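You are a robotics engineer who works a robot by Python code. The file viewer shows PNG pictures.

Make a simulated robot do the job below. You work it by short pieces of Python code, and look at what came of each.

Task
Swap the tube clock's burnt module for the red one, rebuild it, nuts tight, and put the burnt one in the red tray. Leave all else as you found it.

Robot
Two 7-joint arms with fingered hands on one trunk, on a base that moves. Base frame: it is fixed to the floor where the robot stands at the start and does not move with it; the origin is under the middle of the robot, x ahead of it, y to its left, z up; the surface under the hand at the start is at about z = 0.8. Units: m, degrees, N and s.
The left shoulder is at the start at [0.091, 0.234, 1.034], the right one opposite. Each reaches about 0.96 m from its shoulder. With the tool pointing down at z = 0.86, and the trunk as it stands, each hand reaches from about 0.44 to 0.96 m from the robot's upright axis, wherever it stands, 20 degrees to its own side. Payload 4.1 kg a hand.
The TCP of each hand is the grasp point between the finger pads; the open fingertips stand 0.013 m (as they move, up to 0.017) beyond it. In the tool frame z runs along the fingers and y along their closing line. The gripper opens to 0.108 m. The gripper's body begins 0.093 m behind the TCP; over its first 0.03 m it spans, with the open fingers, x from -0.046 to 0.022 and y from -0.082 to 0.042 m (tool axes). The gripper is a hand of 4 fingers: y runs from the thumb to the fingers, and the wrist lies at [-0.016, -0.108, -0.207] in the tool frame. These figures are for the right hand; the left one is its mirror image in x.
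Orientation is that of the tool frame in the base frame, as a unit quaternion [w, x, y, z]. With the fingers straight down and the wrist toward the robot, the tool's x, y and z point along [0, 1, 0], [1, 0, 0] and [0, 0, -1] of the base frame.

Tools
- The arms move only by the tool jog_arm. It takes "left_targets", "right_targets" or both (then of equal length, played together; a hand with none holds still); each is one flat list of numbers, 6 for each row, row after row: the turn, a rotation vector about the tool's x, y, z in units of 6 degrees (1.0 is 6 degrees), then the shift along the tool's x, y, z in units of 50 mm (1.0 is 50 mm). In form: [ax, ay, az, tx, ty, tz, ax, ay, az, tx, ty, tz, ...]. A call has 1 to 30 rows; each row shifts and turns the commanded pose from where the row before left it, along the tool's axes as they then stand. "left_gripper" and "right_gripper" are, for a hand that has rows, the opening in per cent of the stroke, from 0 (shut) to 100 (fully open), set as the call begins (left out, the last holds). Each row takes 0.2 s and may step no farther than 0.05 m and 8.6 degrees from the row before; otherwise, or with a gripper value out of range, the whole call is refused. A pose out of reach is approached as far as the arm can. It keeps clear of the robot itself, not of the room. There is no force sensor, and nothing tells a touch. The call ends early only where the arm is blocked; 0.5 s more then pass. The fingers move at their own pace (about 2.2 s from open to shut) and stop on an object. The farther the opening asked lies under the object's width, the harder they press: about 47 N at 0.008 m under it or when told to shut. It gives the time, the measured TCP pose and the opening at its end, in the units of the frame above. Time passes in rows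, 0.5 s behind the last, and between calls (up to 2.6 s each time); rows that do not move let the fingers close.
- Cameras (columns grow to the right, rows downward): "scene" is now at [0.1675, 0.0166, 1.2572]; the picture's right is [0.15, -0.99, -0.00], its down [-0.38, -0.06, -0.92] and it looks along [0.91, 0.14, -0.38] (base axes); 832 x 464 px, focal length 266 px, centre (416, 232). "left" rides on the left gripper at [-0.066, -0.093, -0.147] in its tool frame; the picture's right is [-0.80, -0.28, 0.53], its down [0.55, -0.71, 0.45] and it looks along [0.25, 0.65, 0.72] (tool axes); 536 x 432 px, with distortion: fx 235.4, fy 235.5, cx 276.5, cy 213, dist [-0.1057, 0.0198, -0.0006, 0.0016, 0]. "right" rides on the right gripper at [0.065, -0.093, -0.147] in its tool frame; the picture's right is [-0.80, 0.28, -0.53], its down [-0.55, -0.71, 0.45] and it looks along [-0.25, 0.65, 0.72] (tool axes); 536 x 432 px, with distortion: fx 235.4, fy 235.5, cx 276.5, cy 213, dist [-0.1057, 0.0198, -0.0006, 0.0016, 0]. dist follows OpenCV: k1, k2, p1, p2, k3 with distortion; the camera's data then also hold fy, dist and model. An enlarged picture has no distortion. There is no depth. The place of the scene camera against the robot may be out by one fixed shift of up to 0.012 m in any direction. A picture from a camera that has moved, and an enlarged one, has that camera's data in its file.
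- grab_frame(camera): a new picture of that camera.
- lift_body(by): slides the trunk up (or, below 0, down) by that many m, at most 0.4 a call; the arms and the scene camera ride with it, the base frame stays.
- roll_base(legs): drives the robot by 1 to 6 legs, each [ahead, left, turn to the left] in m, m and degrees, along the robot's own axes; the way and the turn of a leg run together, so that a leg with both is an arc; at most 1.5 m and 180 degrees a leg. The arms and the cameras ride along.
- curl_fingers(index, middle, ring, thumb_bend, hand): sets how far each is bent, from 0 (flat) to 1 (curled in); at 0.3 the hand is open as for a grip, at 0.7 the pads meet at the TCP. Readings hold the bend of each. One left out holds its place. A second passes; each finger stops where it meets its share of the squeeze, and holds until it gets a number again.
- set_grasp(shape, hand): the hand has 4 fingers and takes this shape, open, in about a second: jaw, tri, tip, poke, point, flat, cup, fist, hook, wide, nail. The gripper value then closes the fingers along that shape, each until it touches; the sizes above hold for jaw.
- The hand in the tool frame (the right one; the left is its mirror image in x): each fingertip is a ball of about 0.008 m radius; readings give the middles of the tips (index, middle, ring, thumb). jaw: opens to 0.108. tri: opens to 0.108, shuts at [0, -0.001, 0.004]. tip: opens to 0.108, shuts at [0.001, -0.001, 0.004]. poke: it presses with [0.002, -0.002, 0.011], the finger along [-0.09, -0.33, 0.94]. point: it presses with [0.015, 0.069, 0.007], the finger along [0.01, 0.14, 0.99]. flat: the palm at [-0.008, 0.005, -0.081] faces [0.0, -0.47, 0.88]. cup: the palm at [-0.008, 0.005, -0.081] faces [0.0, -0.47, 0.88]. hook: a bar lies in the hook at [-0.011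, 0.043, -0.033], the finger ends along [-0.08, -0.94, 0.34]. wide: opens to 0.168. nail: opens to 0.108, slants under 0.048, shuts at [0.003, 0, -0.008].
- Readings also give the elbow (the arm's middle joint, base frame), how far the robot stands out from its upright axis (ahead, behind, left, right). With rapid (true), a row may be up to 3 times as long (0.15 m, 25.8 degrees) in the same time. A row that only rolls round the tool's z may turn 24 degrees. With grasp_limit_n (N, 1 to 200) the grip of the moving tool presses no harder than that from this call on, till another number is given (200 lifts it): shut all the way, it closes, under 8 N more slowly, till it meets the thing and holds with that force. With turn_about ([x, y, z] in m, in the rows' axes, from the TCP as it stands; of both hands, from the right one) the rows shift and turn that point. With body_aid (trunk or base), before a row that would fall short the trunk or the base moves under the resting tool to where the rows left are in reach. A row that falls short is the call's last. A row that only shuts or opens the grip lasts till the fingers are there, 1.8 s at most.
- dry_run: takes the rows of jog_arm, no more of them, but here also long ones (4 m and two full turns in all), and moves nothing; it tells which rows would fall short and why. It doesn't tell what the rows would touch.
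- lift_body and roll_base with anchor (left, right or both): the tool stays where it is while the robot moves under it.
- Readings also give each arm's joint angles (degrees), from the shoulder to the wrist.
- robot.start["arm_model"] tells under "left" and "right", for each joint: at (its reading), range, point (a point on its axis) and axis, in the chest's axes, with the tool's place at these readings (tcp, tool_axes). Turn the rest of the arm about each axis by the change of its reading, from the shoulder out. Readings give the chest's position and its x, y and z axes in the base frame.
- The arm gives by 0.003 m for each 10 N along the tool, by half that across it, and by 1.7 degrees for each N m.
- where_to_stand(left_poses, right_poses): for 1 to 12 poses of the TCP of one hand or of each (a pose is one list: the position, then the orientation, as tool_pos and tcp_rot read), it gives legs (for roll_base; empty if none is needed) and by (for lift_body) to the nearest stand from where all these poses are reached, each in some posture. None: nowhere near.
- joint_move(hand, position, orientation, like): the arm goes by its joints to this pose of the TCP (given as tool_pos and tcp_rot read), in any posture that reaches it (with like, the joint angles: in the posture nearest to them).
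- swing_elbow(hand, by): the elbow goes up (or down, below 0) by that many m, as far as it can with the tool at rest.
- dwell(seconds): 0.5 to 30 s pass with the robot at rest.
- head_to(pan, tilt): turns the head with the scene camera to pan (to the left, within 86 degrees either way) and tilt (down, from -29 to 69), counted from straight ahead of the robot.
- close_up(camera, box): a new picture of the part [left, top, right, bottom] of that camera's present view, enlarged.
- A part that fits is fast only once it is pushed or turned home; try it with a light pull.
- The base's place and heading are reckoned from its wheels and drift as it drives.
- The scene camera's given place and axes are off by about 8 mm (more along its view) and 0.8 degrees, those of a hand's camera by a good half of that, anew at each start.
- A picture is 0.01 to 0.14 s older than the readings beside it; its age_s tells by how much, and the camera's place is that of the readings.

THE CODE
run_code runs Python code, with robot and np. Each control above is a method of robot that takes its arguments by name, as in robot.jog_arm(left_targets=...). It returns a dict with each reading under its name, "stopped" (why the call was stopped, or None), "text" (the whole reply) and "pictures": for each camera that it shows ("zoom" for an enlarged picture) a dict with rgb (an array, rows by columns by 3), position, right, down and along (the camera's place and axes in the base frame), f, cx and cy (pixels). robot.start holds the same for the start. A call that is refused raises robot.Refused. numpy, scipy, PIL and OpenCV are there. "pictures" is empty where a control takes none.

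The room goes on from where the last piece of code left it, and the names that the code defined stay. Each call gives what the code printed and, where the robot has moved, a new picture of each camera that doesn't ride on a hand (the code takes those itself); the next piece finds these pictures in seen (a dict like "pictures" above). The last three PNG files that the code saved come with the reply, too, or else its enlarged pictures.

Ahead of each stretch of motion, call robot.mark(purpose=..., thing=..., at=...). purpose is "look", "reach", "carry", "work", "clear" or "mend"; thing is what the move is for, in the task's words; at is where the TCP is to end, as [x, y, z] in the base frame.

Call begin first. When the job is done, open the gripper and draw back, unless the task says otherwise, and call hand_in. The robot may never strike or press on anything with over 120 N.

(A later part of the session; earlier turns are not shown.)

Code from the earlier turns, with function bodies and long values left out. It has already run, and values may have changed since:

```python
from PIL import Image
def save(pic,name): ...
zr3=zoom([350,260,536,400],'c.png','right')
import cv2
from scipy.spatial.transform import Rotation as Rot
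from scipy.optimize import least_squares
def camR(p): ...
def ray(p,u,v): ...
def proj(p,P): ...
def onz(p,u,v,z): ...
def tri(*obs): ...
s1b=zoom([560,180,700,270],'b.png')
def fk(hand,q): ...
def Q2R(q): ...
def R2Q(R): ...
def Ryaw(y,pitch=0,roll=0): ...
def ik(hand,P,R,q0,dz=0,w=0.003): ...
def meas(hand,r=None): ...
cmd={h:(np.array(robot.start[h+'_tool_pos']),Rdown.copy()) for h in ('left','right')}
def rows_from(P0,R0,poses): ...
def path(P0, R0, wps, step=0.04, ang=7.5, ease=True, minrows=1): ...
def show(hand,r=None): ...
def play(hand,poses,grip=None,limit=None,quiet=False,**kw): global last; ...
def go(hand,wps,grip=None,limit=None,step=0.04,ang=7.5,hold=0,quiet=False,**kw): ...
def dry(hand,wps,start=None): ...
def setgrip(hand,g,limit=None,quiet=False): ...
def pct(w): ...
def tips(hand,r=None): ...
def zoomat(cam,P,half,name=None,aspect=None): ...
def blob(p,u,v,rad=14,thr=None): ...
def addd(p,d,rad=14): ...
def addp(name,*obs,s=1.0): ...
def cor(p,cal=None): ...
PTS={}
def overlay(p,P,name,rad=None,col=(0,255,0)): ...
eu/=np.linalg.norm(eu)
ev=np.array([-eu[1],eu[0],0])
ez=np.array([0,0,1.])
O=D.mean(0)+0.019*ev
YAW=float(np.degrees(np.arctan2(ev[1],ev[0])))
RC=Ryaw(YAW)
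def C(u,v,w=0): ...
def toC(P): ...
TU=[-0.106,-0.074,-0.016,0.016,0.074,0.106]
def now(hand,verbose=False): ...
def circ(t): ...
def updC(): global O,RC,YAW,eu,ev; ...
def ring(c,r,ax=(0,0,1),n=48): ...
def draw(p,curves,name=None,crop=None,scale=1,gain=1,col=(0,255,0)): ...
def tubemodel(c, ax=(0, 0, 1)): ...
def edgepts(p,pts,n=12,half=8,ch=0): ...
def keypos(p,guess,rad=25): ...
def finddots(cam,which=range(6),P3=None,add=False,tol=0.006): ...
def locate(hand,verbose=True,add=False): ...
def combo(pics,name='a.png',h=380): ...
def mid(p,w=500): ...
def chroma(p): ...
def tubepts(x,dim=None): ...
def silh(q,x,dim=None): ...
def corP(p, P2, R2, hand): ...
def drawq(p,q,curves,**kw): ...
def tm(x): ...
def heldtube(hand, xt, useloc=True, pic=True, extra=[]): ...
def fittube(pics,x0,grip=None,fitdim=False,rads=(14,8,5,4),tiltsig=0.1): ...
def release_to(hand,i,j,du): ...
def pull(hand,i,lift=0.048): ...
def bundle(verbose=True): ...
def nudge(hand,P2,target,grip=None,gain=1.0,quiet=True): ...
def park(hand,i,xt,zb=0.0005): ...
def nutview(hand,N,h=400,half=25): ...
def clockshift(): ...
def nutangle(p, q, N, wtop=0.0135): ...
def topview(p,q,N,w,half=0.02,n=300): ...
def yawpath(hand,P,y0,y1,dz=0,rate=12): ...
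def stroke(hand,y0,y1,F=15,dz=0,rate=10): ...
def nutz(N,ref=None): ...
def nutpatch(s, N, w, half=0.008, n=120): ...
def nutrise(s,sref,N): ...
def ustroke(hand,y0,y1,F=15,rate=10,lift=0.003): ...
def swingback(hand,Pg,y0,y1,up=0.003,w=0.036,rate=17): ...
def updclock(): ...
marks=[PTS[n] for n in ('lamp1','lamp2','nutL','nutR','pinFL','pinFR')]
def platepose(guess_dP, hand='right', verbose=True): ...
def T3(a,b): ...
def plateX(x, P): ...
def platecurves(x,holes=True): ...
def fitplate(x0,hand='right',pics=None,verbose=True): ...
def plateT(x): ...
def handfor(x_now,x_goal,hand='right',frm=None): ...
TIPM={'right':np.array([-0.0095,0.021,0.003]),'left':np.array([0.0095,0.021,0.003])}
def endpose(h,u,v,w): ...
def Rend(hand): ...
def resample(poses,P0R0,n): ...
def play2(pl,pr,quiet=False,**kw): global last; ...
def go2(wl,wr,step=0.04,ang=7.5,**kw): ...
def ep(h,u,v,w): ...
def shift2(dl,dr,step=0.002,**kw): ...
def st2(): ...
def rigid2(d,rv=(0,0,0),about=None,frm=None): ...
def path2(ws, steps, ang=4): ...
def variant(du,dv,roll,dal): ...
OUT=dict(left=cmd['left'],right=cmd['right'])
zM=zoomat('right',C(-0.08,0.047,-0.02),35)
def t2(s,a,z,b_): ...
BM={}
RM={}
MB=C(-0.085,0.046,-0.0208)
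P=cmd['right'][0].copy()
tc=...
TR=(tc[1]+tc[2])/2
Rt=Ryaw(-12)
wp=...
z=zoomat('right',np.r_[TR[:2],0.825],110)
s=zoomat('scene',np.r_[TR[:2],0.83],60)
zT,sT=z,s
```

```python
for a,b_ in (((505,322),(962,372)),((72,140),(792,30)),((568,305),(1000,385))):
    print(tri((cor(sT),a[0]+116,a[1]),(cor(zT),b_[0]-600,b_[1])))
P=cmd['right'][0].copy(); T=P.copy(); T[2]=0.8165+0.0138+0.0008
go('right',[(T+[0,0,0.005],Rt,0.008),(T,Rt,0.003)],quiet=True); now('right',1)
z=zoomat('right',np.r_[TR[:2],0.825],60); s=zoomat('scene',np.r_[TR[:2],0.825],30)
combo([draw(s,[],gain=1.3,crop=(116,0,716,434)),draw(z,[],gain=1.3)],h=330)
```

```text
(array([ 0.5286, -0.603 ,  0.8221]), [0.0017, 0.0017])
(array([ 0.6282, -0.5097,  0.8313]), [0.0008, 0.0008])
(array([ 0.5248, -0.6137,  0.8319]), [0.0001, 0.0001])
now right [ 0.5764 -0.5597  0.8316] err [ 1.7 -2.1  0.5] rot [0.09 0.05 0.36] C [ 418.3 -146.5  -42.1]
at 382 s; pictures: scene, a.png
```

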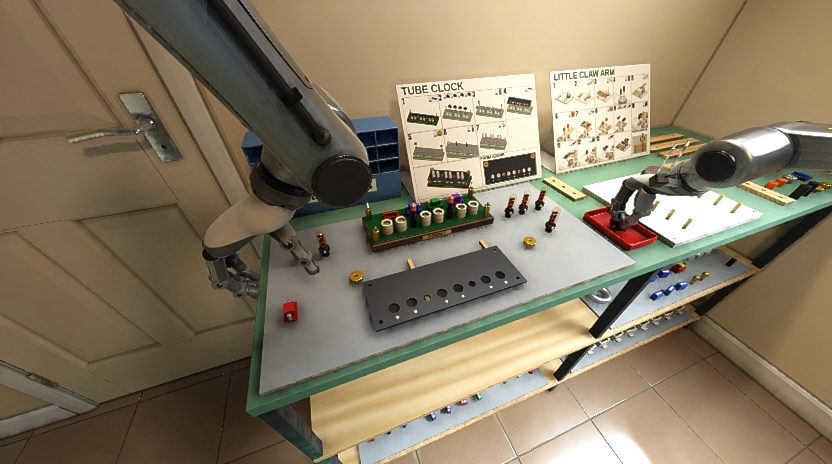

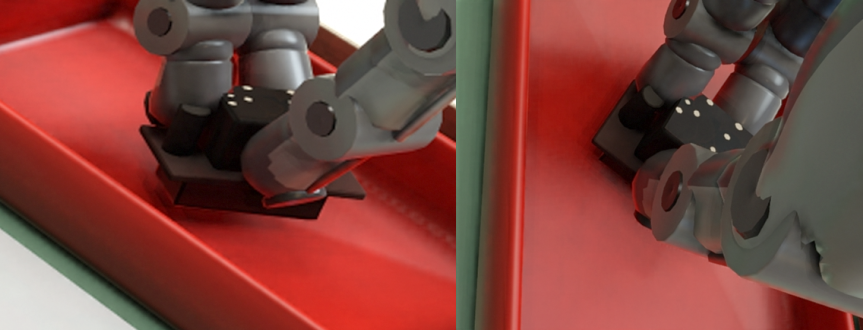

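```python
robot.mark(purpose='clear',thing='burnt module',at=(T+[0,0,0.09]).tolist())
setgrip('right',pct(0.03),quiet=True)
Pw,Rw=endpose('right',0.14,-0.157,0.03)
go('right',[(T+[0,0,0.04],Rt,0.02),(T+[-0.005,0.03,0.11],Ryaw(-20)),(Pw+[0,0,0.03],Rw)],quiet=True)
MR=(RM['top far-left']+RM['top far-right']+RM['top near-right']+RM['top near-left'])/4; MR[2]=O[2]-0.0455
ax=RM['post far']-RM['post near']+RM['pcb far-right']-RM['pcb near-right']; yM=np.degrees(np.arctan2(ax[1],ax[0]))+90; print(MR,yM)
RMg=Ryaw(yM); b=np.array([-0.002,0.003,0.0032])
robot.mark(purpose='reach',thing='red module',at=(MR+[0,0,0.004]).tolist())
last=robot.set_grasp(shape='tri',hand='left')
print(dry('left',[(MR+[0,0,0.03]-b,RMg),(MR+[0,0,0.004]-b,RMg)]).split('\n')[0])
go('left',[(MR+[0,0,0.032]-b,RMg)],grip=pct(0.026),step=0.006)
P2,R2=now('left',1)
z=zoomat('left',MR+[0,0,0.014],50); s=zoomat('scene',MR+[0,0,0.02],35); sT2=zoomat('scene',np.r_[TR[:2],0.825],40)
combo([draw(s,[RM[k] for k in RM],gain=1.4,crop=(166,0,666,464)),draw(z,[RM[k] for k in RM],gain=1.4),mid(sT2,400)],h=400)
```

```text
[0.4341 0.1581 0.8282] 102.25287260461901
every row is in reach
left t 389.9 P [0.4336 0.1545 0.8603] err mm [-2.5 -0.6  3.3] rot err [0.09 0.24 0.04] open 0.0243 stop None
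   tips [[-0.0092, 0.0209, 0.0038], [0.0105, 0.0197, 0.0043], [0.0269, -0.0078, -0.0586], [0.0005, -0.0218, 0.0025]] q [150.1, 20.9, -137.9, 130.7, 140.9, -55.7, 172.0] chest [0.0042, -0.0009, 1.0188]
now left [0.434  0.1576 0.8618] err [-2.   2.6  4.8] rot [0.25 0.16 0.11] C [-313.  -135.   -11.9]
at 390 s; pictures: scene, a.png
```

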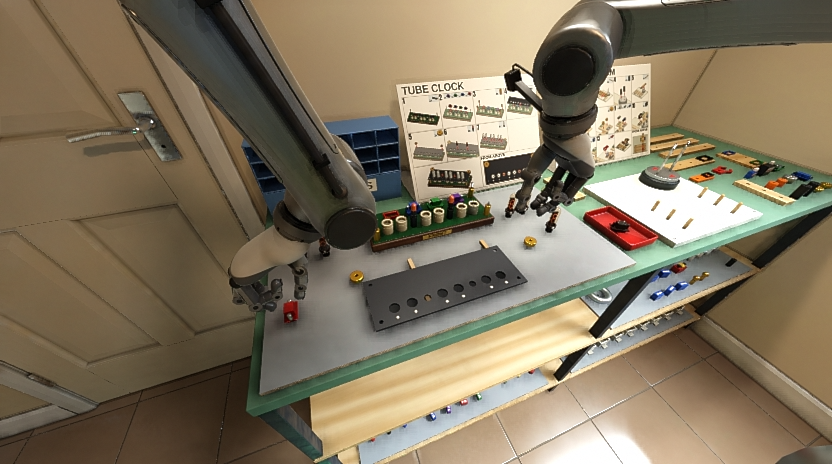

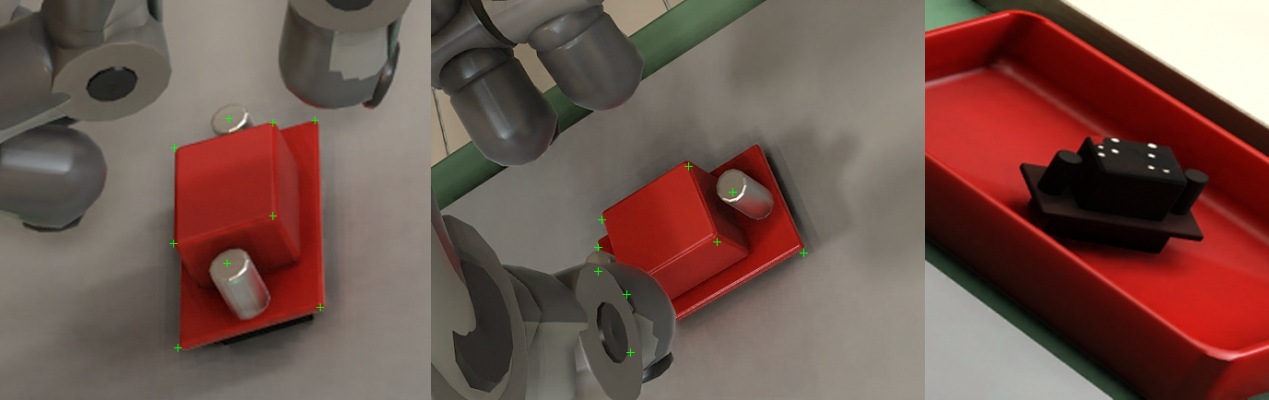

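```python
P=cmd['left'][0]+(MR+[0,0,0.004]-P2)+[0,0,0.0007]
go('left',[(P+[0,0,0.012],RMg),(P,RMg)],step=0.008,quiet=True); now('left',1)
r=setgrip('left',0,limit=18,quiet=True); P2,R2=now('left',1); print(r['left_fingertips'])
t=np.array(r['left_fingertips']); 
z=zoomat('left',MR+[0,0,0.008],50); s=zoomat('scene',MR+[0,0,0.01],35)
combo([draw(s,[RM[k] for k in RM],gain=1.4,crop=(166,0,666,464)),draw(z,[RM[k] for k in RM],gain=1.4)],h=360)
```

```text
now left [0.4338 0.1568 0.832 ] err [-2.2  1.3  3.9] rot [0.18 0.09 0.11] C [-312.2 -135.4  -41.7]
now left [0.4338 0.1569 0.8321] err [-2.3  1.4  4.1] rot [0.17 0.07 0.08] C [-312.3 -135.4  -41.5]
[[-0.0093, 0.0148, 0.0044], [0.0096, 0.0142, 0.0043], [0.0274, -0.0075, -0.0658], [0.0008, -0.0136, 0.0025]]
at 393 s; pictures: scene, a.png
```

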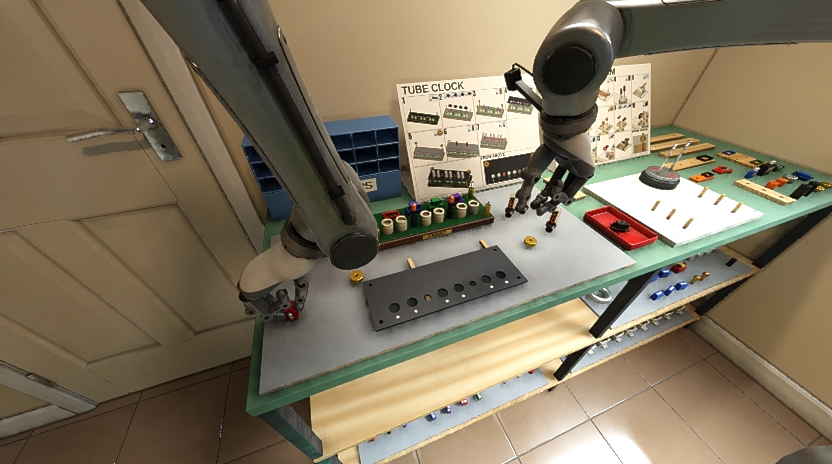

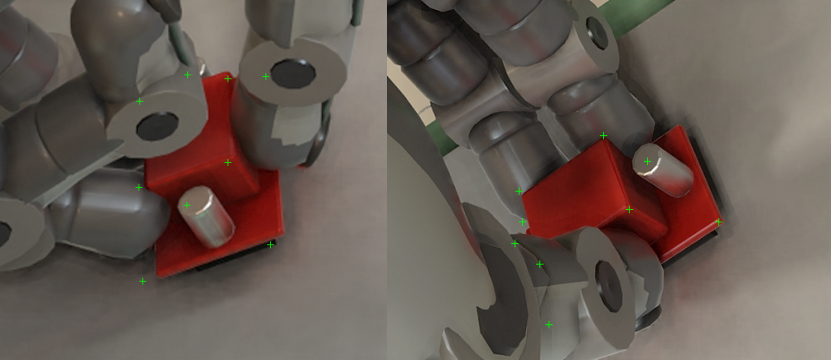

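```python
P=cmd['left'][0].copy(); b=np.array([-0.001,0.001,0.0035])
H=MB+[0,0,0.030]-b
wp=[(P+[0,0,0.015],RMg,0.008),(P+[0.005,-0.005,0.085],Ryaw(90),0.025),(np.r_[(P*0.25+H*0.75)[:2],0.925],Ryaw(30)),(H+[0,0,0.035],RC),(H,RC,0.012)]
print(dry('left',wp).split('\n')[0])
robot.mark(purpose='carry',thing='red module, into the red socket',at=(MB+[0,0,0.004]).tolist())
go('left',wp,ang=8); P2,R2=now('left',1)
zI=zoomat('left',MB+[0,0,0.013],42); sI=zoomat('scene',MB+[0,0,0.013],26)
Image.fromarray(np.hstack([draw(sI,[],gain=1.6,crop=(166,0,666,434)),draw(zI,[],gain=1.6)])).resize((1554,651),Image.BICUBIC).save('a.png')
```

```text
every row is in reach
left t 397.3 P [ 0.6598 -0.0248  0.8813] err mm [-0.1  3.4  1.9] rot err [0.05 0.25 0.38] open 0.0122 stop None
   tips [[-0.0101, 0.0141, 0.0044], [0.0096, 0.0142, 0.0043], [0.0266, -0.0037, -0.0709], [0.0008, -0.0136, 0.0025]] q [130.2, 27.4, -125.7, 107.4, 81.4, -49.3, 119.1] chest [0.0049, -0.003, 1.0183]
now left [ 0.6605 -0.0259  0.8814] err [0.6 2.3 2. ] rot [0.17 0.21 0.46] C [-85.9  47.9   7.7]
at 397 s; pictures: scene, a.png
```

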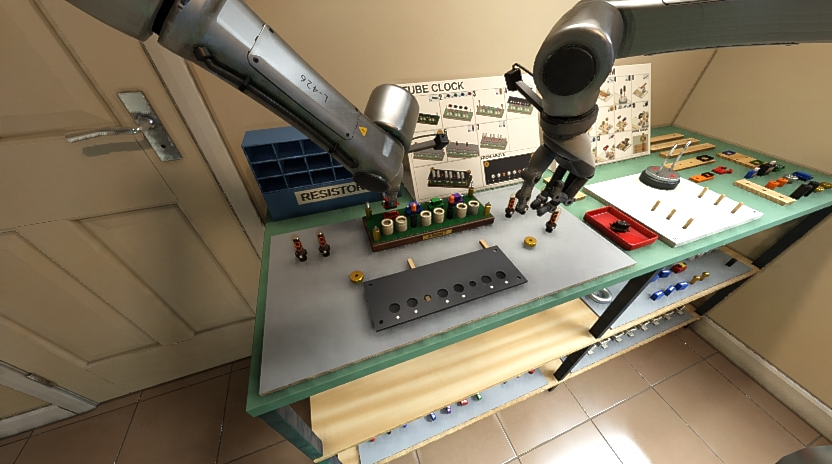

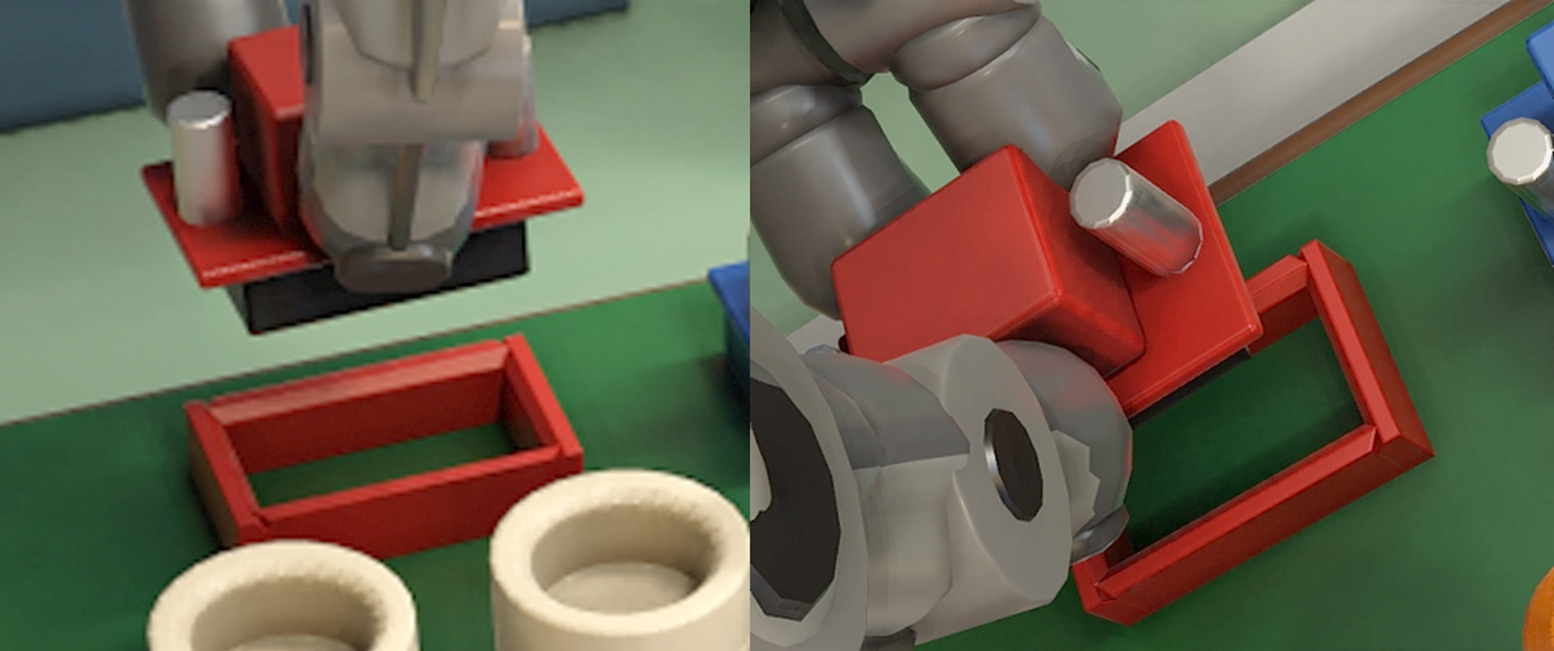

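```python
def S_(x,y): return np.array([x/1.5+166,y/1.5])
def H_(x,y): return np.array([(x-750)/1.5,y/1.5])
modS=[((-19,-10.75,0),(203,277)),((19,-10.75,0),(583,194)),((-19,10.75,0),(142,168)),((-14.7,0,11.5),(199,106)),((-9.6,7.5,14),(230,42)),((-9.6,-7.5,14),(275,112))]
modH=[((19,-10.75,0),(1260,328)),((19,10.75,0),(1174,119)),((14.7,0,11.5),(1102,192)),((9.6,7.5,14),(1013,145)),((9.6,-7.5,14),(1058,292)),((-9.6,7.5,14),(831,266)),((9.6,-7.5,0),(1144,356))]
sokS=[((-1,1),(187,406)),((1,1),(521,335)),((1,-1),(583,456))]
sokH=[((1,1),(1313,240)),((1,-1),(1399,441)),((-1,-1),(1090,604))]
Bm=np.array([eu,ev,ez])
def modX(y,p): return O+(Rot.from_rotvec(y[3:6]).apply(np.atleast_2d(p)/1000)+y[:3])@Bm
def fitmod(sI,zI,modS,modH,sokS,sokH,y0):
    qs,qh=cor(sI),cor(zI)
    def sk(y,p,low=False): return O+(Rot.from_rotvec([0,0,y[9]]).apply([p[0]*y[10],p[1]*y[11],0])+y[6:9])@Bm
    def f(y):
        r=[proj(qs,modX(y,p)[0])-S_(*uv) for p,uv in modS]+[proj(qh,modX(y,p)[0]-y[12:15])-H_(*uv) for p,uv in modH]
        r+=[proj(qs,sk(y,p))-S_(*uv) for p,uv in sokS]+[proj(qh,sk(y,p)-y[12:15])-H_(*uv) for p,uv in sokH]
        return np.concatenate(r+[y[12:15]/0.0008])
    s=least_squares(f,y0,x_scale=[.001]*3+[.02]*3+[.001]*3+[.02,.001,.001]+[.001]*3); y=s.x
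    print('module',np.round(y[:3]*1000,1),np.round(np.degrees(y[3:6]),1),'socket',np.round(y[6:9]*1000,1),round(np.degrees(y[9]),1),np.round(y[10:12]*1000,1),'hand',np.round(y[12:]*1000,1),'res',np.round(np.abs(s.fun).max(),1),np.round(np.sqrt(np.mean(s.fun**2)),2))
    return y
y=fitmod(sI,zI,modS,modH,sokS,sokH,np.array([-0.085,0.046,0.004,0,0,0,-0.085,0.046,-0.023,0,0.017,0.009,0,0,0]))
# plug corners from the scene picture, taken 10 mm under the board's top
def inmod(y,p,uv,c):
    o,d=ray(cor(p),*uv); Rm=Rot.from_rotvec(y[3:6]); o=Rm.apply(toC(o)-y[:3],inverse=True); d=Rm.apply(Bm@d,inverse=True); return np.round((o+d*(c/1000-o[2])/d[2])*1000,1)
print(inmod(y,sI,S_(251,334),-10),inmod(y,sI,S_(528,272),-10), 'socket inner',np.round(toC(onz(cor(sI),*S_(226,430),O[2]+y[8]-0.0015))*1000,1),np.round(toC(onz(cor(sI),*S_(503,371),O[2]+y[8]-0.0015))*1000,1))
Image.fromarray(np.zeros((8,8,3),np.uint8)).save('a.png')
```

```text
module [-84.4  49.2   3.1] [-4.   0.3  1.8] socket [-84.1  49.2 -26.5] -0.3 [17.1 10.6] hand [ 1.  -1.5  1. ] res 4.5 1.58
[-13.7  -6.4 -10. ] [ 14.1  -6.1 -10. ] socket inner [-98.3  56.4 -28. ] [-69.7  56.7 -28. ]
at 397 s; pictures: a.png
```

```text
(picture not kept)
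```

```python
def rect(a,b_,c): return np.array([[-a,-b_,c],[a,-b_,c],[a,b_,c],[-a,b_,c],[-a,-b_,c]])
def modcurves(y): return [modX(y,rect(19,10.75,0)),modX(y,rect(9.6,7.5,14)),modX(y,rect(13.9,6.3,-10))]
def sokcurves(y):
    ys=np.r_[y[6:9],0,0,y[9]]; return [modX(ys,rect(y[10]*1000,y[11]*1000,0)),modX(ys,rect(y[10]*1000,y[11]*1000,-8))]
def showfit(sI,zI,y):
    cs=modcurves(y)+sokcurves(y)
    Image.fromarray(np.hstack([draw(sI,cs,gain=1.6,crop=(216,0,616,434),scale=1.5),draw(zI,[c-y[12:15] for c in cs],gain=1.6,scale=1.5)])).save('a.png')
showfit(sI,zI,y)
for nm,a,b_ in (('sock bottom FL',None,(559,215)),('sock bottom FR',None,(772,336))):
    print(nm,[np.round(toC(onz(cor(zM),b_[0]-500,b_[1],O[2]+w))*1000,1) for w in (-0.032,-0.035)])
```

```text
sock bottom FL [array([-102.1,   36.5,  -32. ]), array([-101.7,   37.6,  -35. ])]
sock bottom FR [array([-67.4,  36.3, -32. ]), array([-66.6,  37.4, -35. ])]
at 397 s; pictures: a.png
```

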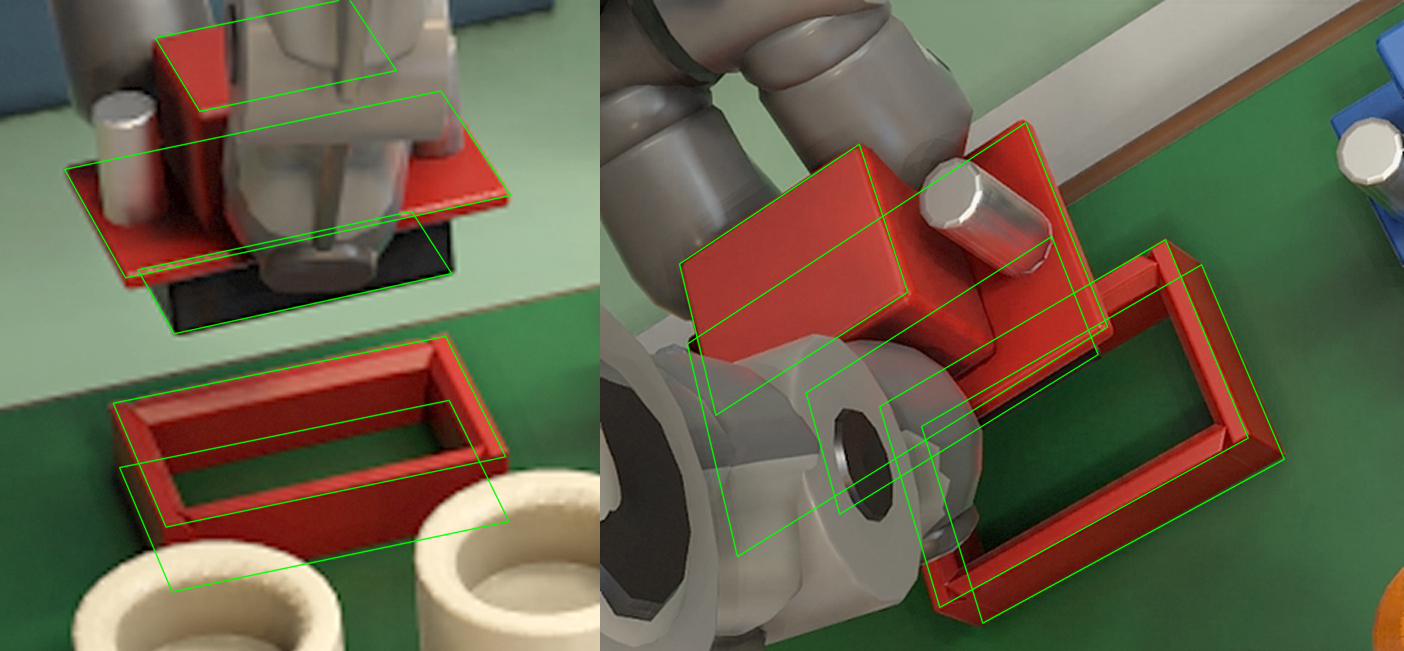

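```python
def moveheld(hand,c_now,rv_now,c_goal,rv_goal):
    dR=Bm.T@(Rot.from_rotvec(rv_goal)*Rot.from_rotvec(rv_now).inv()).as_matrix()@Bm; P,R=cmd[hand]
    c0=O+np.array(c_now)@Bm; c1=O+np.array(c_goal)@Bm
    return c1+dR@(P-c0),dR@R
goal=y[6:9]+[0,0,0.0125]
Ph,Rh=moveheld('left',y[:3],y[3:6],goal,[0,0,y[9]])
go('left',[(Ph,Rh)],step=0.005,ang=1.2); now('left',1)
zI=zoomat('left',MB+[0,0,0.003],42); sI=zoomat('scene',MB+[0,0,0.003],26)
y2=y.copy(); y2[:3]=goal; y2[3:6]=[0,0,y[9]]; y2[12:]=0
cs=[modX(y2,rect(19,10.75,0))]+sokcurves(y2)[1:]
Image.fromarray(np.hstack([draw(sI,cs,gain=1.6,crop=(166,0,666,434),scale=1.5),draw(zI,cs,gain=1.6,scale=1.5)])).save('a.png')
```

```text
left t 398.8 P [ 0.658  -0.0271  0.8651] err mm [-1.7  1.4  3. ] rot err [-0.06  0.22  0.25] open 0.0122 stop None
   tips [[-0.0101, 0.0141, 0.0044], [0.0105, 0.0135, 0.0046], [0.0266, -0.0037, -0.0709], [0.0008, -0.0136, 0.0025]] q [128.8, 27.2, -127.5, 110.6, 70.2, -49.3, 127.2] chest [0.005, -0.003, 1.0183]
now left [ 0.6583 -0.028   0.8645] err [-1.5  0.5  2.4] rot [-0.16  0.14  0.07] C [-84.4  45.2  -9.2]
at 399 s; pictures: scene, a.png
```

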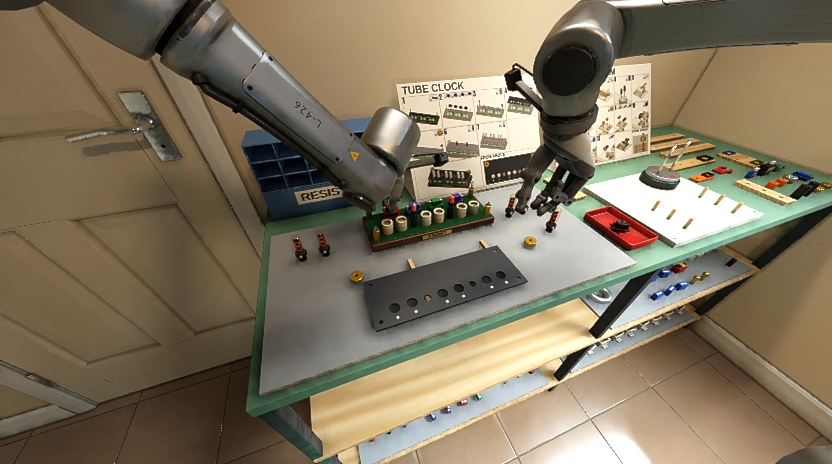

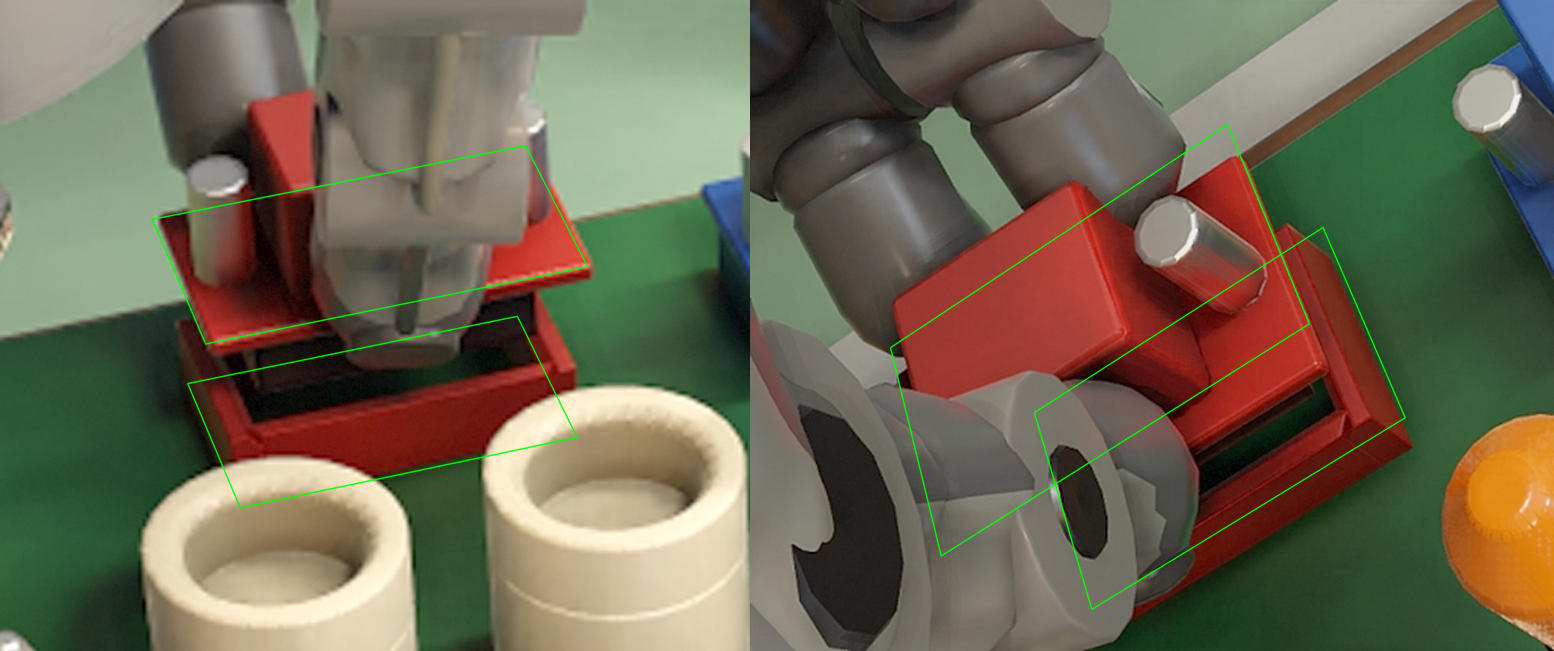

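```python
modS=[((-19,-10.75,0),(213,346)),((19,-10.75,0),(592,268)),((-19,10.75,0),(158,219)),((-14.7,0,11.5),(218,174)),((-9.6,7.5,14),(248,101)),((-9.6,-7.5,14),(295,190))]
modH=[((19,-10.75,0),(1325,366)),((19,10.75,0),(1240,155)),((14.7,0,11.5),(1167,229)),((9.6,7.5,14),(1078,182)),((9.6,-7.5,14),(1123,330)),((-9.6,7.5,14),(893,302)),((9.6,-7.5,0),(1208,391))]
sokS=[((-1,1),(177,322)),((1,-1),(577,369)),((-1,-1),(235,441))]
sokH=[((1,1),(1288,225)),((1,-1),(1372,430))]
y=fitmod(sI,zI,modS,modH,sokS,sokH,y2)
rel=y[:3]-y[6:9]; print('rel',np.round(rel*1000,1))
P,R=cmd['left']
if np.linalg.norm(rel[:2])<0.0022:
    P1=P-0.7*(rel[0]*eu+rel[1]*ev)
    robot.mark(purpose='work',thing='press the red module home',at=(P1-ez*(rel[2]-0.002)).tolist())
    go('left',[(P1-0.001*ez,R),(P1-ez*(rel[2]-0.002),R)],step=0.0025); now('left',1)
    zI2=zoomat('left',MB+[0,0,0.003],42); sI2=zoomat('scene',MB+[0.0,-0.02,0.003],35)
    combo([draw(sI2,[BM[k] for k in ('pcbFL','pcbFR','pcbBL','postL')],gain=1.6),draw(zI2,[],gain=1.6)],h=434)
```

```text
module [-83.9  47.2 -12.8] [ 0.5  0.3 -0.3] socket [-84.5  46.9 -24.6] 0.0 [17.4 10.7] hand [1.8 0.1 1.2] res 5.4 1.63
rel [ 0.6  0.4 11.8]
left t 400.5 P [ 0.6589 -0.0275  0.8545] err mm [-0.5  0.6  2.2] rot err [-0.06  0.22  0.25] open 0.0128 stop None
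   tips [[-0.0101, 0.0141, 0.0044], [0.0105, 0.0135, 0.0046], [0.0266, -0.0037, -0.0709], [0.0008, -0.0136, 0.0025]] q [126.3, 28.1, -125.6, 110.7, 68.4, -51.6, 127.2] chest [0.0048, -0.0031, 1.0176]
now left [ 0.6595 -0.026   0.8564] err [0.1 2.1 4. ] rot [-0.25  0.14  0.25] C [-86.1  46.8 -17.3]
at 401 s; pictures: scene, a.png
```

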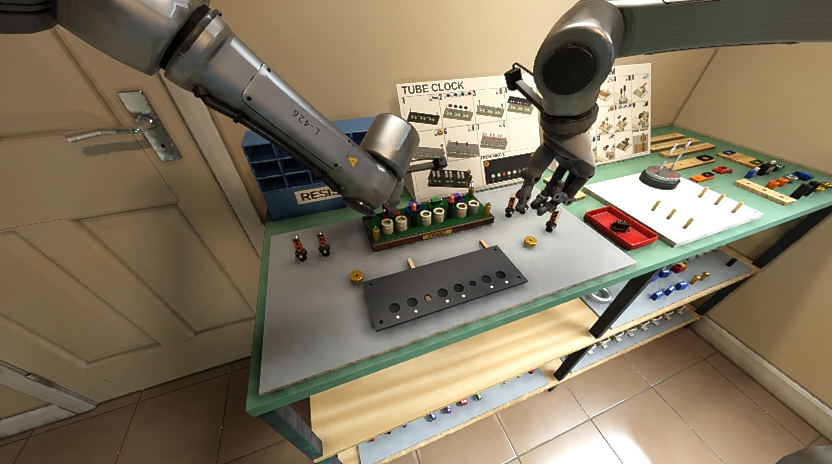

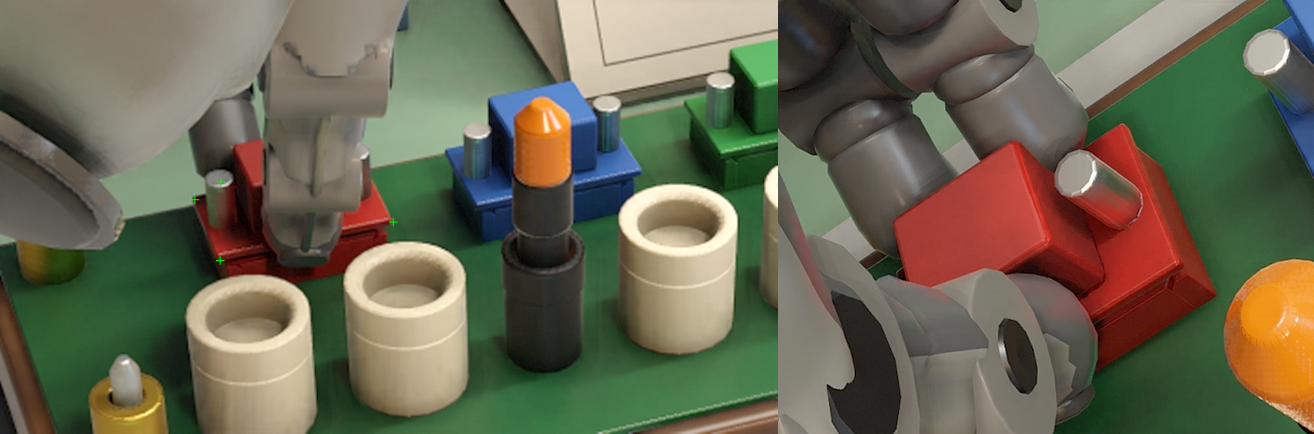

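```python
def patchshift(s,sref,Pc,half=0.004,search=0.006,ch=None):
    # vertical and sideways shift (mm) of the look of the place Pc between two scene pictures
    n=61; k=2*half/(n-1); m=int(round(search/k))
    a=nutpatch(sref,Pc,0,half,n).astype(np.float32); b_=nutpatch(s,Pc,0,half+m*k,n+2*m).astype(np.float32)
    r=cv2.matchTemplate(b_,a,cv2.TM_CCOEFF_NORMED); _,mx,_,(x,y_)=cv2.minMaxLoc(r)
    return round((m-y_)*k*1000,2),round((x-m)*k*1000,2),round(mx,2)
P,R=cmd['left']
go('left',[(P-0.0045*ez,R)],step=0.0015,hold=1,quiet=True); now('left',1); print(last['left_fingertips'])
sP=zoomat('scene',MB+[0.0,-0.02,0.003],35); print('press',patchshift(sP,sI2,BM['postL']))
go('left',[(P+0.0005*ez,R)],step=0.0025,quiet=True); now('left',1)
sQ=zoomat('scene',MB+[0.0,-0.02,0.003],35); print('eased',patchshift(sQ,sI2,BM['postL']))
robot.mark(purpose='work',thing='light pull on the red module',at=(P+0.005*ez).tolist())
play('left',[cmd['left']]*3,grip=0,limit=1.2,quiet=True); print(last['left_fingertips'])
go('left',[(P+0.0055*ez,R)],step=0.0015,quiet=True); now('left',1); print(last['left_fingertips'])
sU=zoomat('scene',MB+[0.0,-0.02,0.003],35); print('pulled',patchshift(sU,sI2,BM['postL']))
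combo([draw(s,[BM[k] for k in ('pcbFL','pcbFR','pcbBL','postL')],gain=1.6,crop=(150,60,500,360)) for s in (sP,sQ,sU)],h=300)
```

```text
now left [ 0.6602 -0.0272  0.8539] err [0.8 1.  6.1] rot [-0.2   0.07  0.2 ] C [-84.8  47.3 -19.7]
[[-0.0083, 0.0131, 0.0045], [0.0105, 0.0134, 0.0048], [0.0266, -0.0037, -0.0709], [0.0008, -0.0136, 0.0025]]
press (-1.07, 0.4, 0.96)
now left [ 0.6602 -0.0275  0.8546] err [0.8 0.7 1.7] rot [-0.29  0.22  0.21] C [-84.5  47.2 -19.1]
eased (-0.93, 0.53, 0.97)
[[-0.0104, 0.014, 0.0041], [0.0091, 0.0142, 0.0044], [0.0276, -0.0062, -0.0673], [-0.0006, -0.0157, 0.0032]]
now left [ 0.6602 -0.027   0.8604] err [0.8 1.2 2.6] rot [-0.24  0.19  0.33] C [-85.   47.3 -13.3]
[[-0.0092, 0.0145, 0.0053], [0.0094, 0.0152, 0.0054], [0.0272, -0.0065, -0.0632], [-0.0006, -0.0157, 0.0032]]
pulled (-1.07, 0.4, 0.76)
at 405 s; pictures: scene, a.png
```

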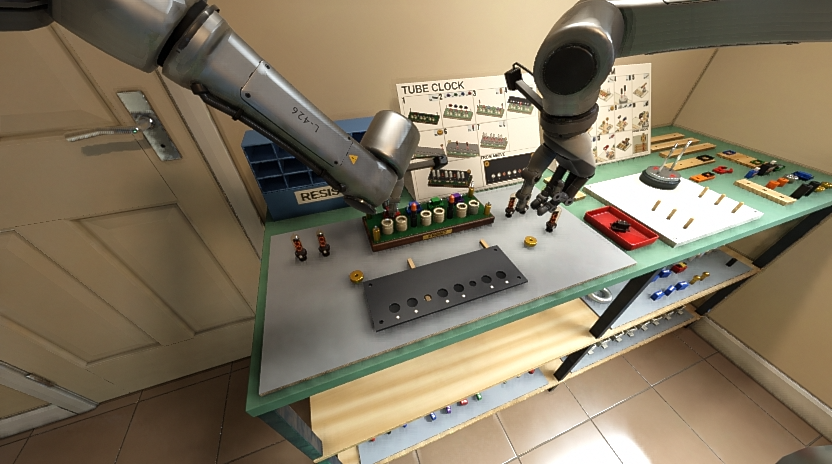

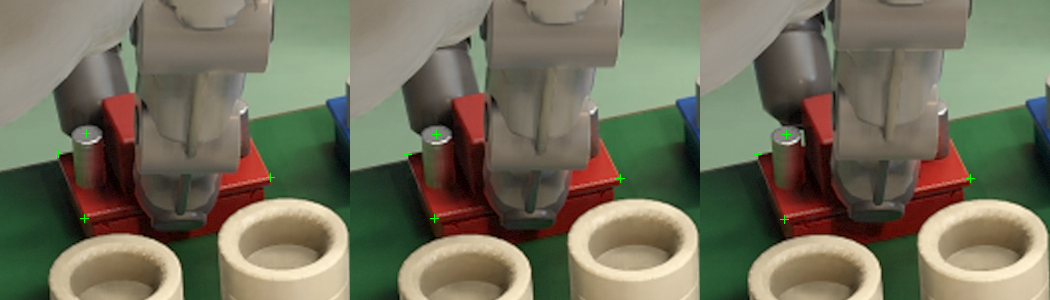

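```python
P,R=cmd['left']
robot.mark(purpose='clear',thing='red module',at=(P+0.06*ez).tolist())
setgrip('left',pct(0.024),limit=20,quiet=True)
go('left',[(P+0.02*ez,R,0.012),(P+0.06*ez,RC,0.025)],quiet=True)
# where the plate lies now
xp,s=fitplate(np.array([-0.036,-0.19,-0.0435,0,0,0.01]),hand=None)
ds=finddots('scene',P3=plateX(xp,[[u,-0.019,0] for u in TU]),tol=0.008)
for w in (-0.0435,):
    print([np.round(toC(onz(cor(d[0]),*d[2],O[2]+w))*1000,1).tolist() for d in ds])
draw(s,platecurves(xp),'a.png')
```

```text
plate shift [ -39.6 -188.5  -41.7] rot uvw [-0.34  0.14  0.75] dots 6 0 edges 62 med res 0.03 hand corr [0. 0. 0.]
[[-144.7, -207.4, -43.5], [-112.6, -207.1, -43.5], [-54.4, -206.4, -43.5], [-22.3, -206.0, -43.5], [36.0, -205.3, -43.5], [68.1, -204.9, -43.5]]
at 408 s; pictures: scene, a.png
```

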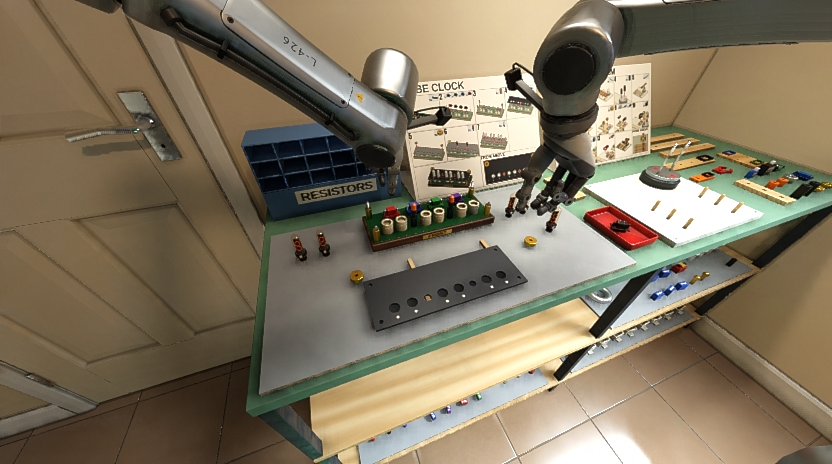

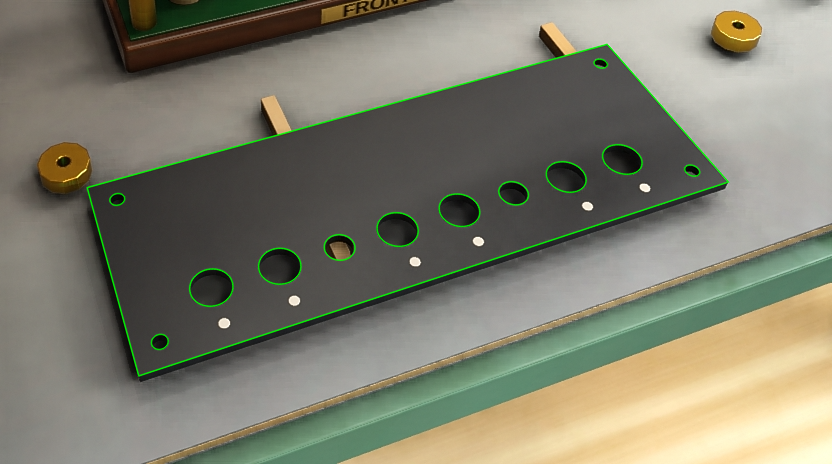

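```python
NOM={'pinFL':(-0.1338,-0.0183,0.0034),'pinFR':(0.1338,-0.0183,0.0034),'nutL':(-0.1338,0.0618,0.0132),'nutR':(0.1338,0.0618,0.0132),'lamp1':(-0.045,0,0.0291),'lamp2':(0.045,0,0.0291)}
def tiles(cam,names,half=0.009,n=160,shift=np.zeros(3)):
    out=[];zs={}
    for k in names:
        X=C(*NOM[k])+shift; z=zoomat(cam,X,25 if cam=='scene' else 44); zs[k]=z; q=cor(z); uv=proj(q,X); px=half*q['f']/((X-q['position'])@q['along'])
        M=np.array([[n/2/px,0,n/2-(uv[0])*n/2/px+0.5*n/2/px-0.5],[0,n/2/px,n/2-(uv[1])*n/2/px+0.5*n/2/px-0.5]])
        im=cv2.warpAffine((255*(z['rgb']/255.)**0.7).astype(np.uint8),M,(n,n),flags=cv2.INTER_CUBIC); cv2.drawMarker(im,(n//2,n//2),(0,255,0),cv2.MARKER_CROSS,7,1); out.append(im); zs[k]['tile']=(uv,px*2/n,n)
    return np.hstack(out),zs
a,zs=tiles('scene',NOM,n=180); b_,zl=tiles('left',NOM,n=180)
Image.fromarray(np.vstack([a,b_])).save('a.png')
```

```text
at 408 s; pictures: a.png
```

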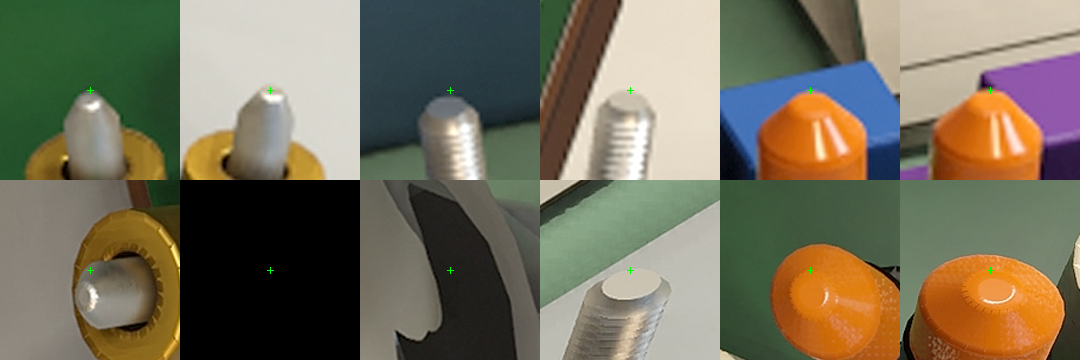

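```python
def fitbase(sets):
    def f(x):
        r=[]
        for j,(zs,offs) in enumerate(sets):
            for k,o in offs.items():
                z=zs[k]; uv,sc,n=z['tile']; p=np.array(NOM[k])+([0,0,x[3]] if 'nut' in k else [0,0,0])
                X=O+(Rot.from_rotvec([0,0,x[2]]).apply(p)+[x[0],x[1],0])@Bm
                r+=list((proj(cor(z),X-(x[4:7] if z['cam']!='scene' else 0))-(uv+np.array(o)*sc))/sc/2)
        return np.r_[r,x[4:7]/0.0008]
    s=least_squares(f,np.zeros(7),x_scale=0.001); print('base',np.round(s.x[:2]*1000,2),np.round(np.degrees(s.x[2]),2),'stud dz',np.round(s.x[3]*1000,2),'hand',np.round(s.x[4:]*1000,1),'res',np.round(np.abs(s.fun).max(),1)); return s.x
xb=fitbase([(zs,dict(pinFL=(0,10),pinFR=(2,7),nutL=(-1,18),nutR=(-3,14),lamp1=(-1,10),lamp2=(-3,9))),(zl,dict(pinFL=(0,27),nutR=(2,15),lamp1=(0,25),lamp2=(5,20)))])
def setframe(du,dv,dyaw):
    global Bm
    On=O+du*eu+dv*ev; Rz=Rot.from_rotvec([0,0,dyaw]).as_matrix(); e1,e2=Rz@eu,Rz@ev
    for i in range(6): PTS['dot%d'%i]=On+TU[i]*e1-0.019*e2
    for k,p in NOM.items(): PTS[k]=On+p[0]*e1+p[1]*e2+p[2]*ez
    updC(); Bm=np.array([eu,ev,ez])
for k in ('nutL','nutR'): NOM[k]=NOM[k][:2]+(NOM[k][2]+xb[3],)
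setframe(*xb[:3]); marks=[PTS[n] for n in NOM]; print(O,YAW)
xp,s=fitplate(np.array([-0.0392,-0.186,-0.0428,0,0,0.01]),hand=None)
for h in ('left','right'):
    P,R=OUT[h]; print(h,np.round(toC(P+R@TIPM[h])*1000,1),np.round(R.T@Bm.T,3).tolist())
Image.fromarray(np.zeros((8,8,3),np.uint8)).save('a.png')
```

```text
base [-0.62 -1.47] 0.13 stud dz -0.71 hand [ 0.4 -0.2 -0.1] res 1.6
[ 0.6302 -0.1197  0.8737] 12.257867371461279
plate shift [ -39.4 -186.9  -41.7] rot uvw [-0.35  0.12  0.61] dots 6 0 edges 61 med res 0.03 hand corr [0. 0. 0.]
left [-198.1 -162.6  -56.3] [[0.003, -0.995, -0.104], [-0.934, 0.034, -0.357], [0.358, 0.099, -0.928]]
right [ 126.5 -154.7  -53.3] [[0.002, 0.995, 0.105], [0.951, 0.03, -0.307], [-0.309, 0.1, -0.946]]
at 408 s; pictures: a.png
```

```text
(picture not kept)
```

```python
TL=(OUT['left'][0]+0.0007*ez-0.0005*eu+0.001*ev,OUT['left'][1]); TRr=(OUT['right'][0]+0.0007*ez-0.0075*eu+0.002*ev,OUT['right'][1])
wl=[(np.r_[(cmd['left'][0]*0.5+TL[0]*0.5)[:2],0.925],Ryaw(60,8)),(TL[0]+0.06*ez,TL[1]),(TL[0]+0.012*ez,TL[1],0.02)]
wr=[(TRr[0]+0.06*ez,TRr[1]),(TRr[0]+0.012*ez,TRr[1],0.02)]
pl=path(*cmd['left'],wl,ang=8); pr=path(*cmd['right'],wr); pr=resample(pr,cmd['right'],len(pl))
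pl2=pl+path(*pl[-1],[TL,(TL[0]+0.015*eu,TL[1])],0.01); pr2=pr+[TRr]*(len(pl2)-len(pr))
d=robot.dry_run(left_targets=rows_from(*cmd['left'],pl2),right_targets=rows_from(*cmd['right'],pr2))['text']; print(len(pl),len(pl2),d.split('\n')[0])
if d.startswith('every'):
    robot.mark(purpose='reach',thing='cover plate, both short ends',at=TRr[0].tolist())
    for h in ('left','right'):
        last=robot.set_grasp(shape='jaw',hand=h); last=robot.curl_fingers(index=0.6,middle=0.6,ring=0.6,hand=h)
    play2(pl,pr); st2()
    s=zoomat('scene',C(-0.039,-0.165,-0.04),150); save(s,'a.png')
```

```text
16 20 every row is in reach
left t 416.3 P [0.4411 0.0248 0.8441] err mm [-1.2  1.   2.8] rot err [ 0.03  0.21 -0.02] open 0.0693 stop None
   tips [[-0.0086, 0.0202, 0.004], [0.0095, 0.0207, 0.0041], [0.0284, 0.0221, -0.0002], [0.0074, -0.0605, 0.0026]] q [157.0, 11.7, -133.1, 128.5, 152.7, -32.7, 172.3] chest [0.003, -0.0014, 1.0178]
right t 416.3 P [ 0.5097 -0.2488  0.8446] err mm [-0.9 -0.8  1.2] rot err [ 0.25 -0.05  0.43] open 0.0903 stop None
   tips [[0.0115, 0.0419, 0.0079], [-0.0093, 0.0207, 0.0042], [-0.0269, 0.0219, -0.0002], [-0.0072, -0.0601, 0.0014]] q [108.8, 72.7, -106.8, 117.5, -89.9, 79.5, -38.7] chest [0.003, -0.0014, 1.0178]
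now left [0.4405 0.0254 0.8442] err [-1.8  1.6  2.9] rot [0.05 0.09 0.12] C [-182.1 -154.6  -29.4]
    [0.6, 0.6, 0.6, 0.33] [[-198.8, -144.5, -39.6], [-199.2, -162.5, -41.7], [-202.0, -181.7, -40.1]]
now right [ 0.5094 -0.2504  0.8453] err [-1.2 -2.3  1.9] rot [ 0.23 -0.12  0.34] C [ 102.  -145.8  -28.4]
    [0.4, 0.6, 0.6, 0.31] [[137.8, -131.4, -48.3], [119.0, -153.2, -40.5], [121.6, -171.1, -38.6]]
at 416 s; pictures: scene, a.png
```

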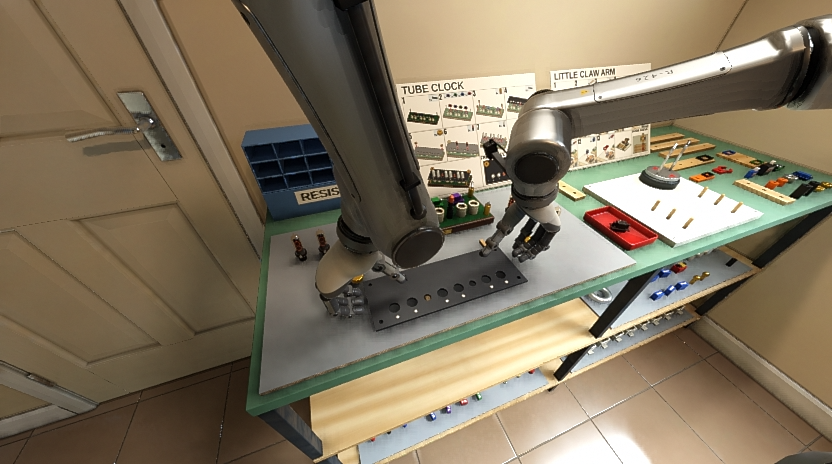

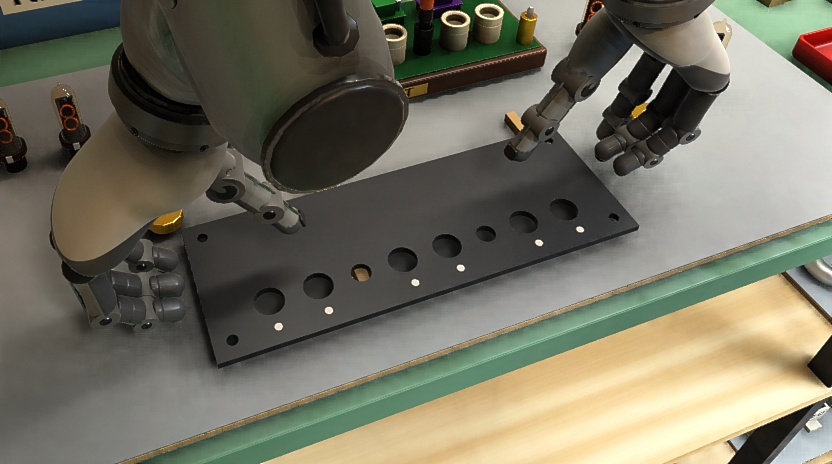

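```python
last=robot.curl_fingers(index=0.6,hand='right'); print(last['right_bend'],last['right_fingertips'])
if abs(last['right_bend'][0]-0.6)<0.03:
    go2([(TL[0]-0.0008*ez,TL[1])],[(TRr[0]-0.001*ez,TRr[1])],step=0.004,quiet=True); st2()
sl_=zoomat('scene',C(-0.19,-0.165,-0.045),40); sr_=zoomat('scene',C(0.115,-0.155,-0.045),35)
combo([draw(sl_,[],gain=1.5,crop=(166,0,666,464)),draw(sr_,[],gain=1.5,crop=(166,0,666,464))],h=360)
```

```text
[0.4, 0.6, 0.6, 0.31] [[0.0115, 0.0419, 0.0079], [-0.0093, 0.0207, 0.0042], [-0.0269, 0.0219, -0.0002], [-0.0072, -0.0601, 0.0014]]
at 417 s; pictures: scene, a.png
```

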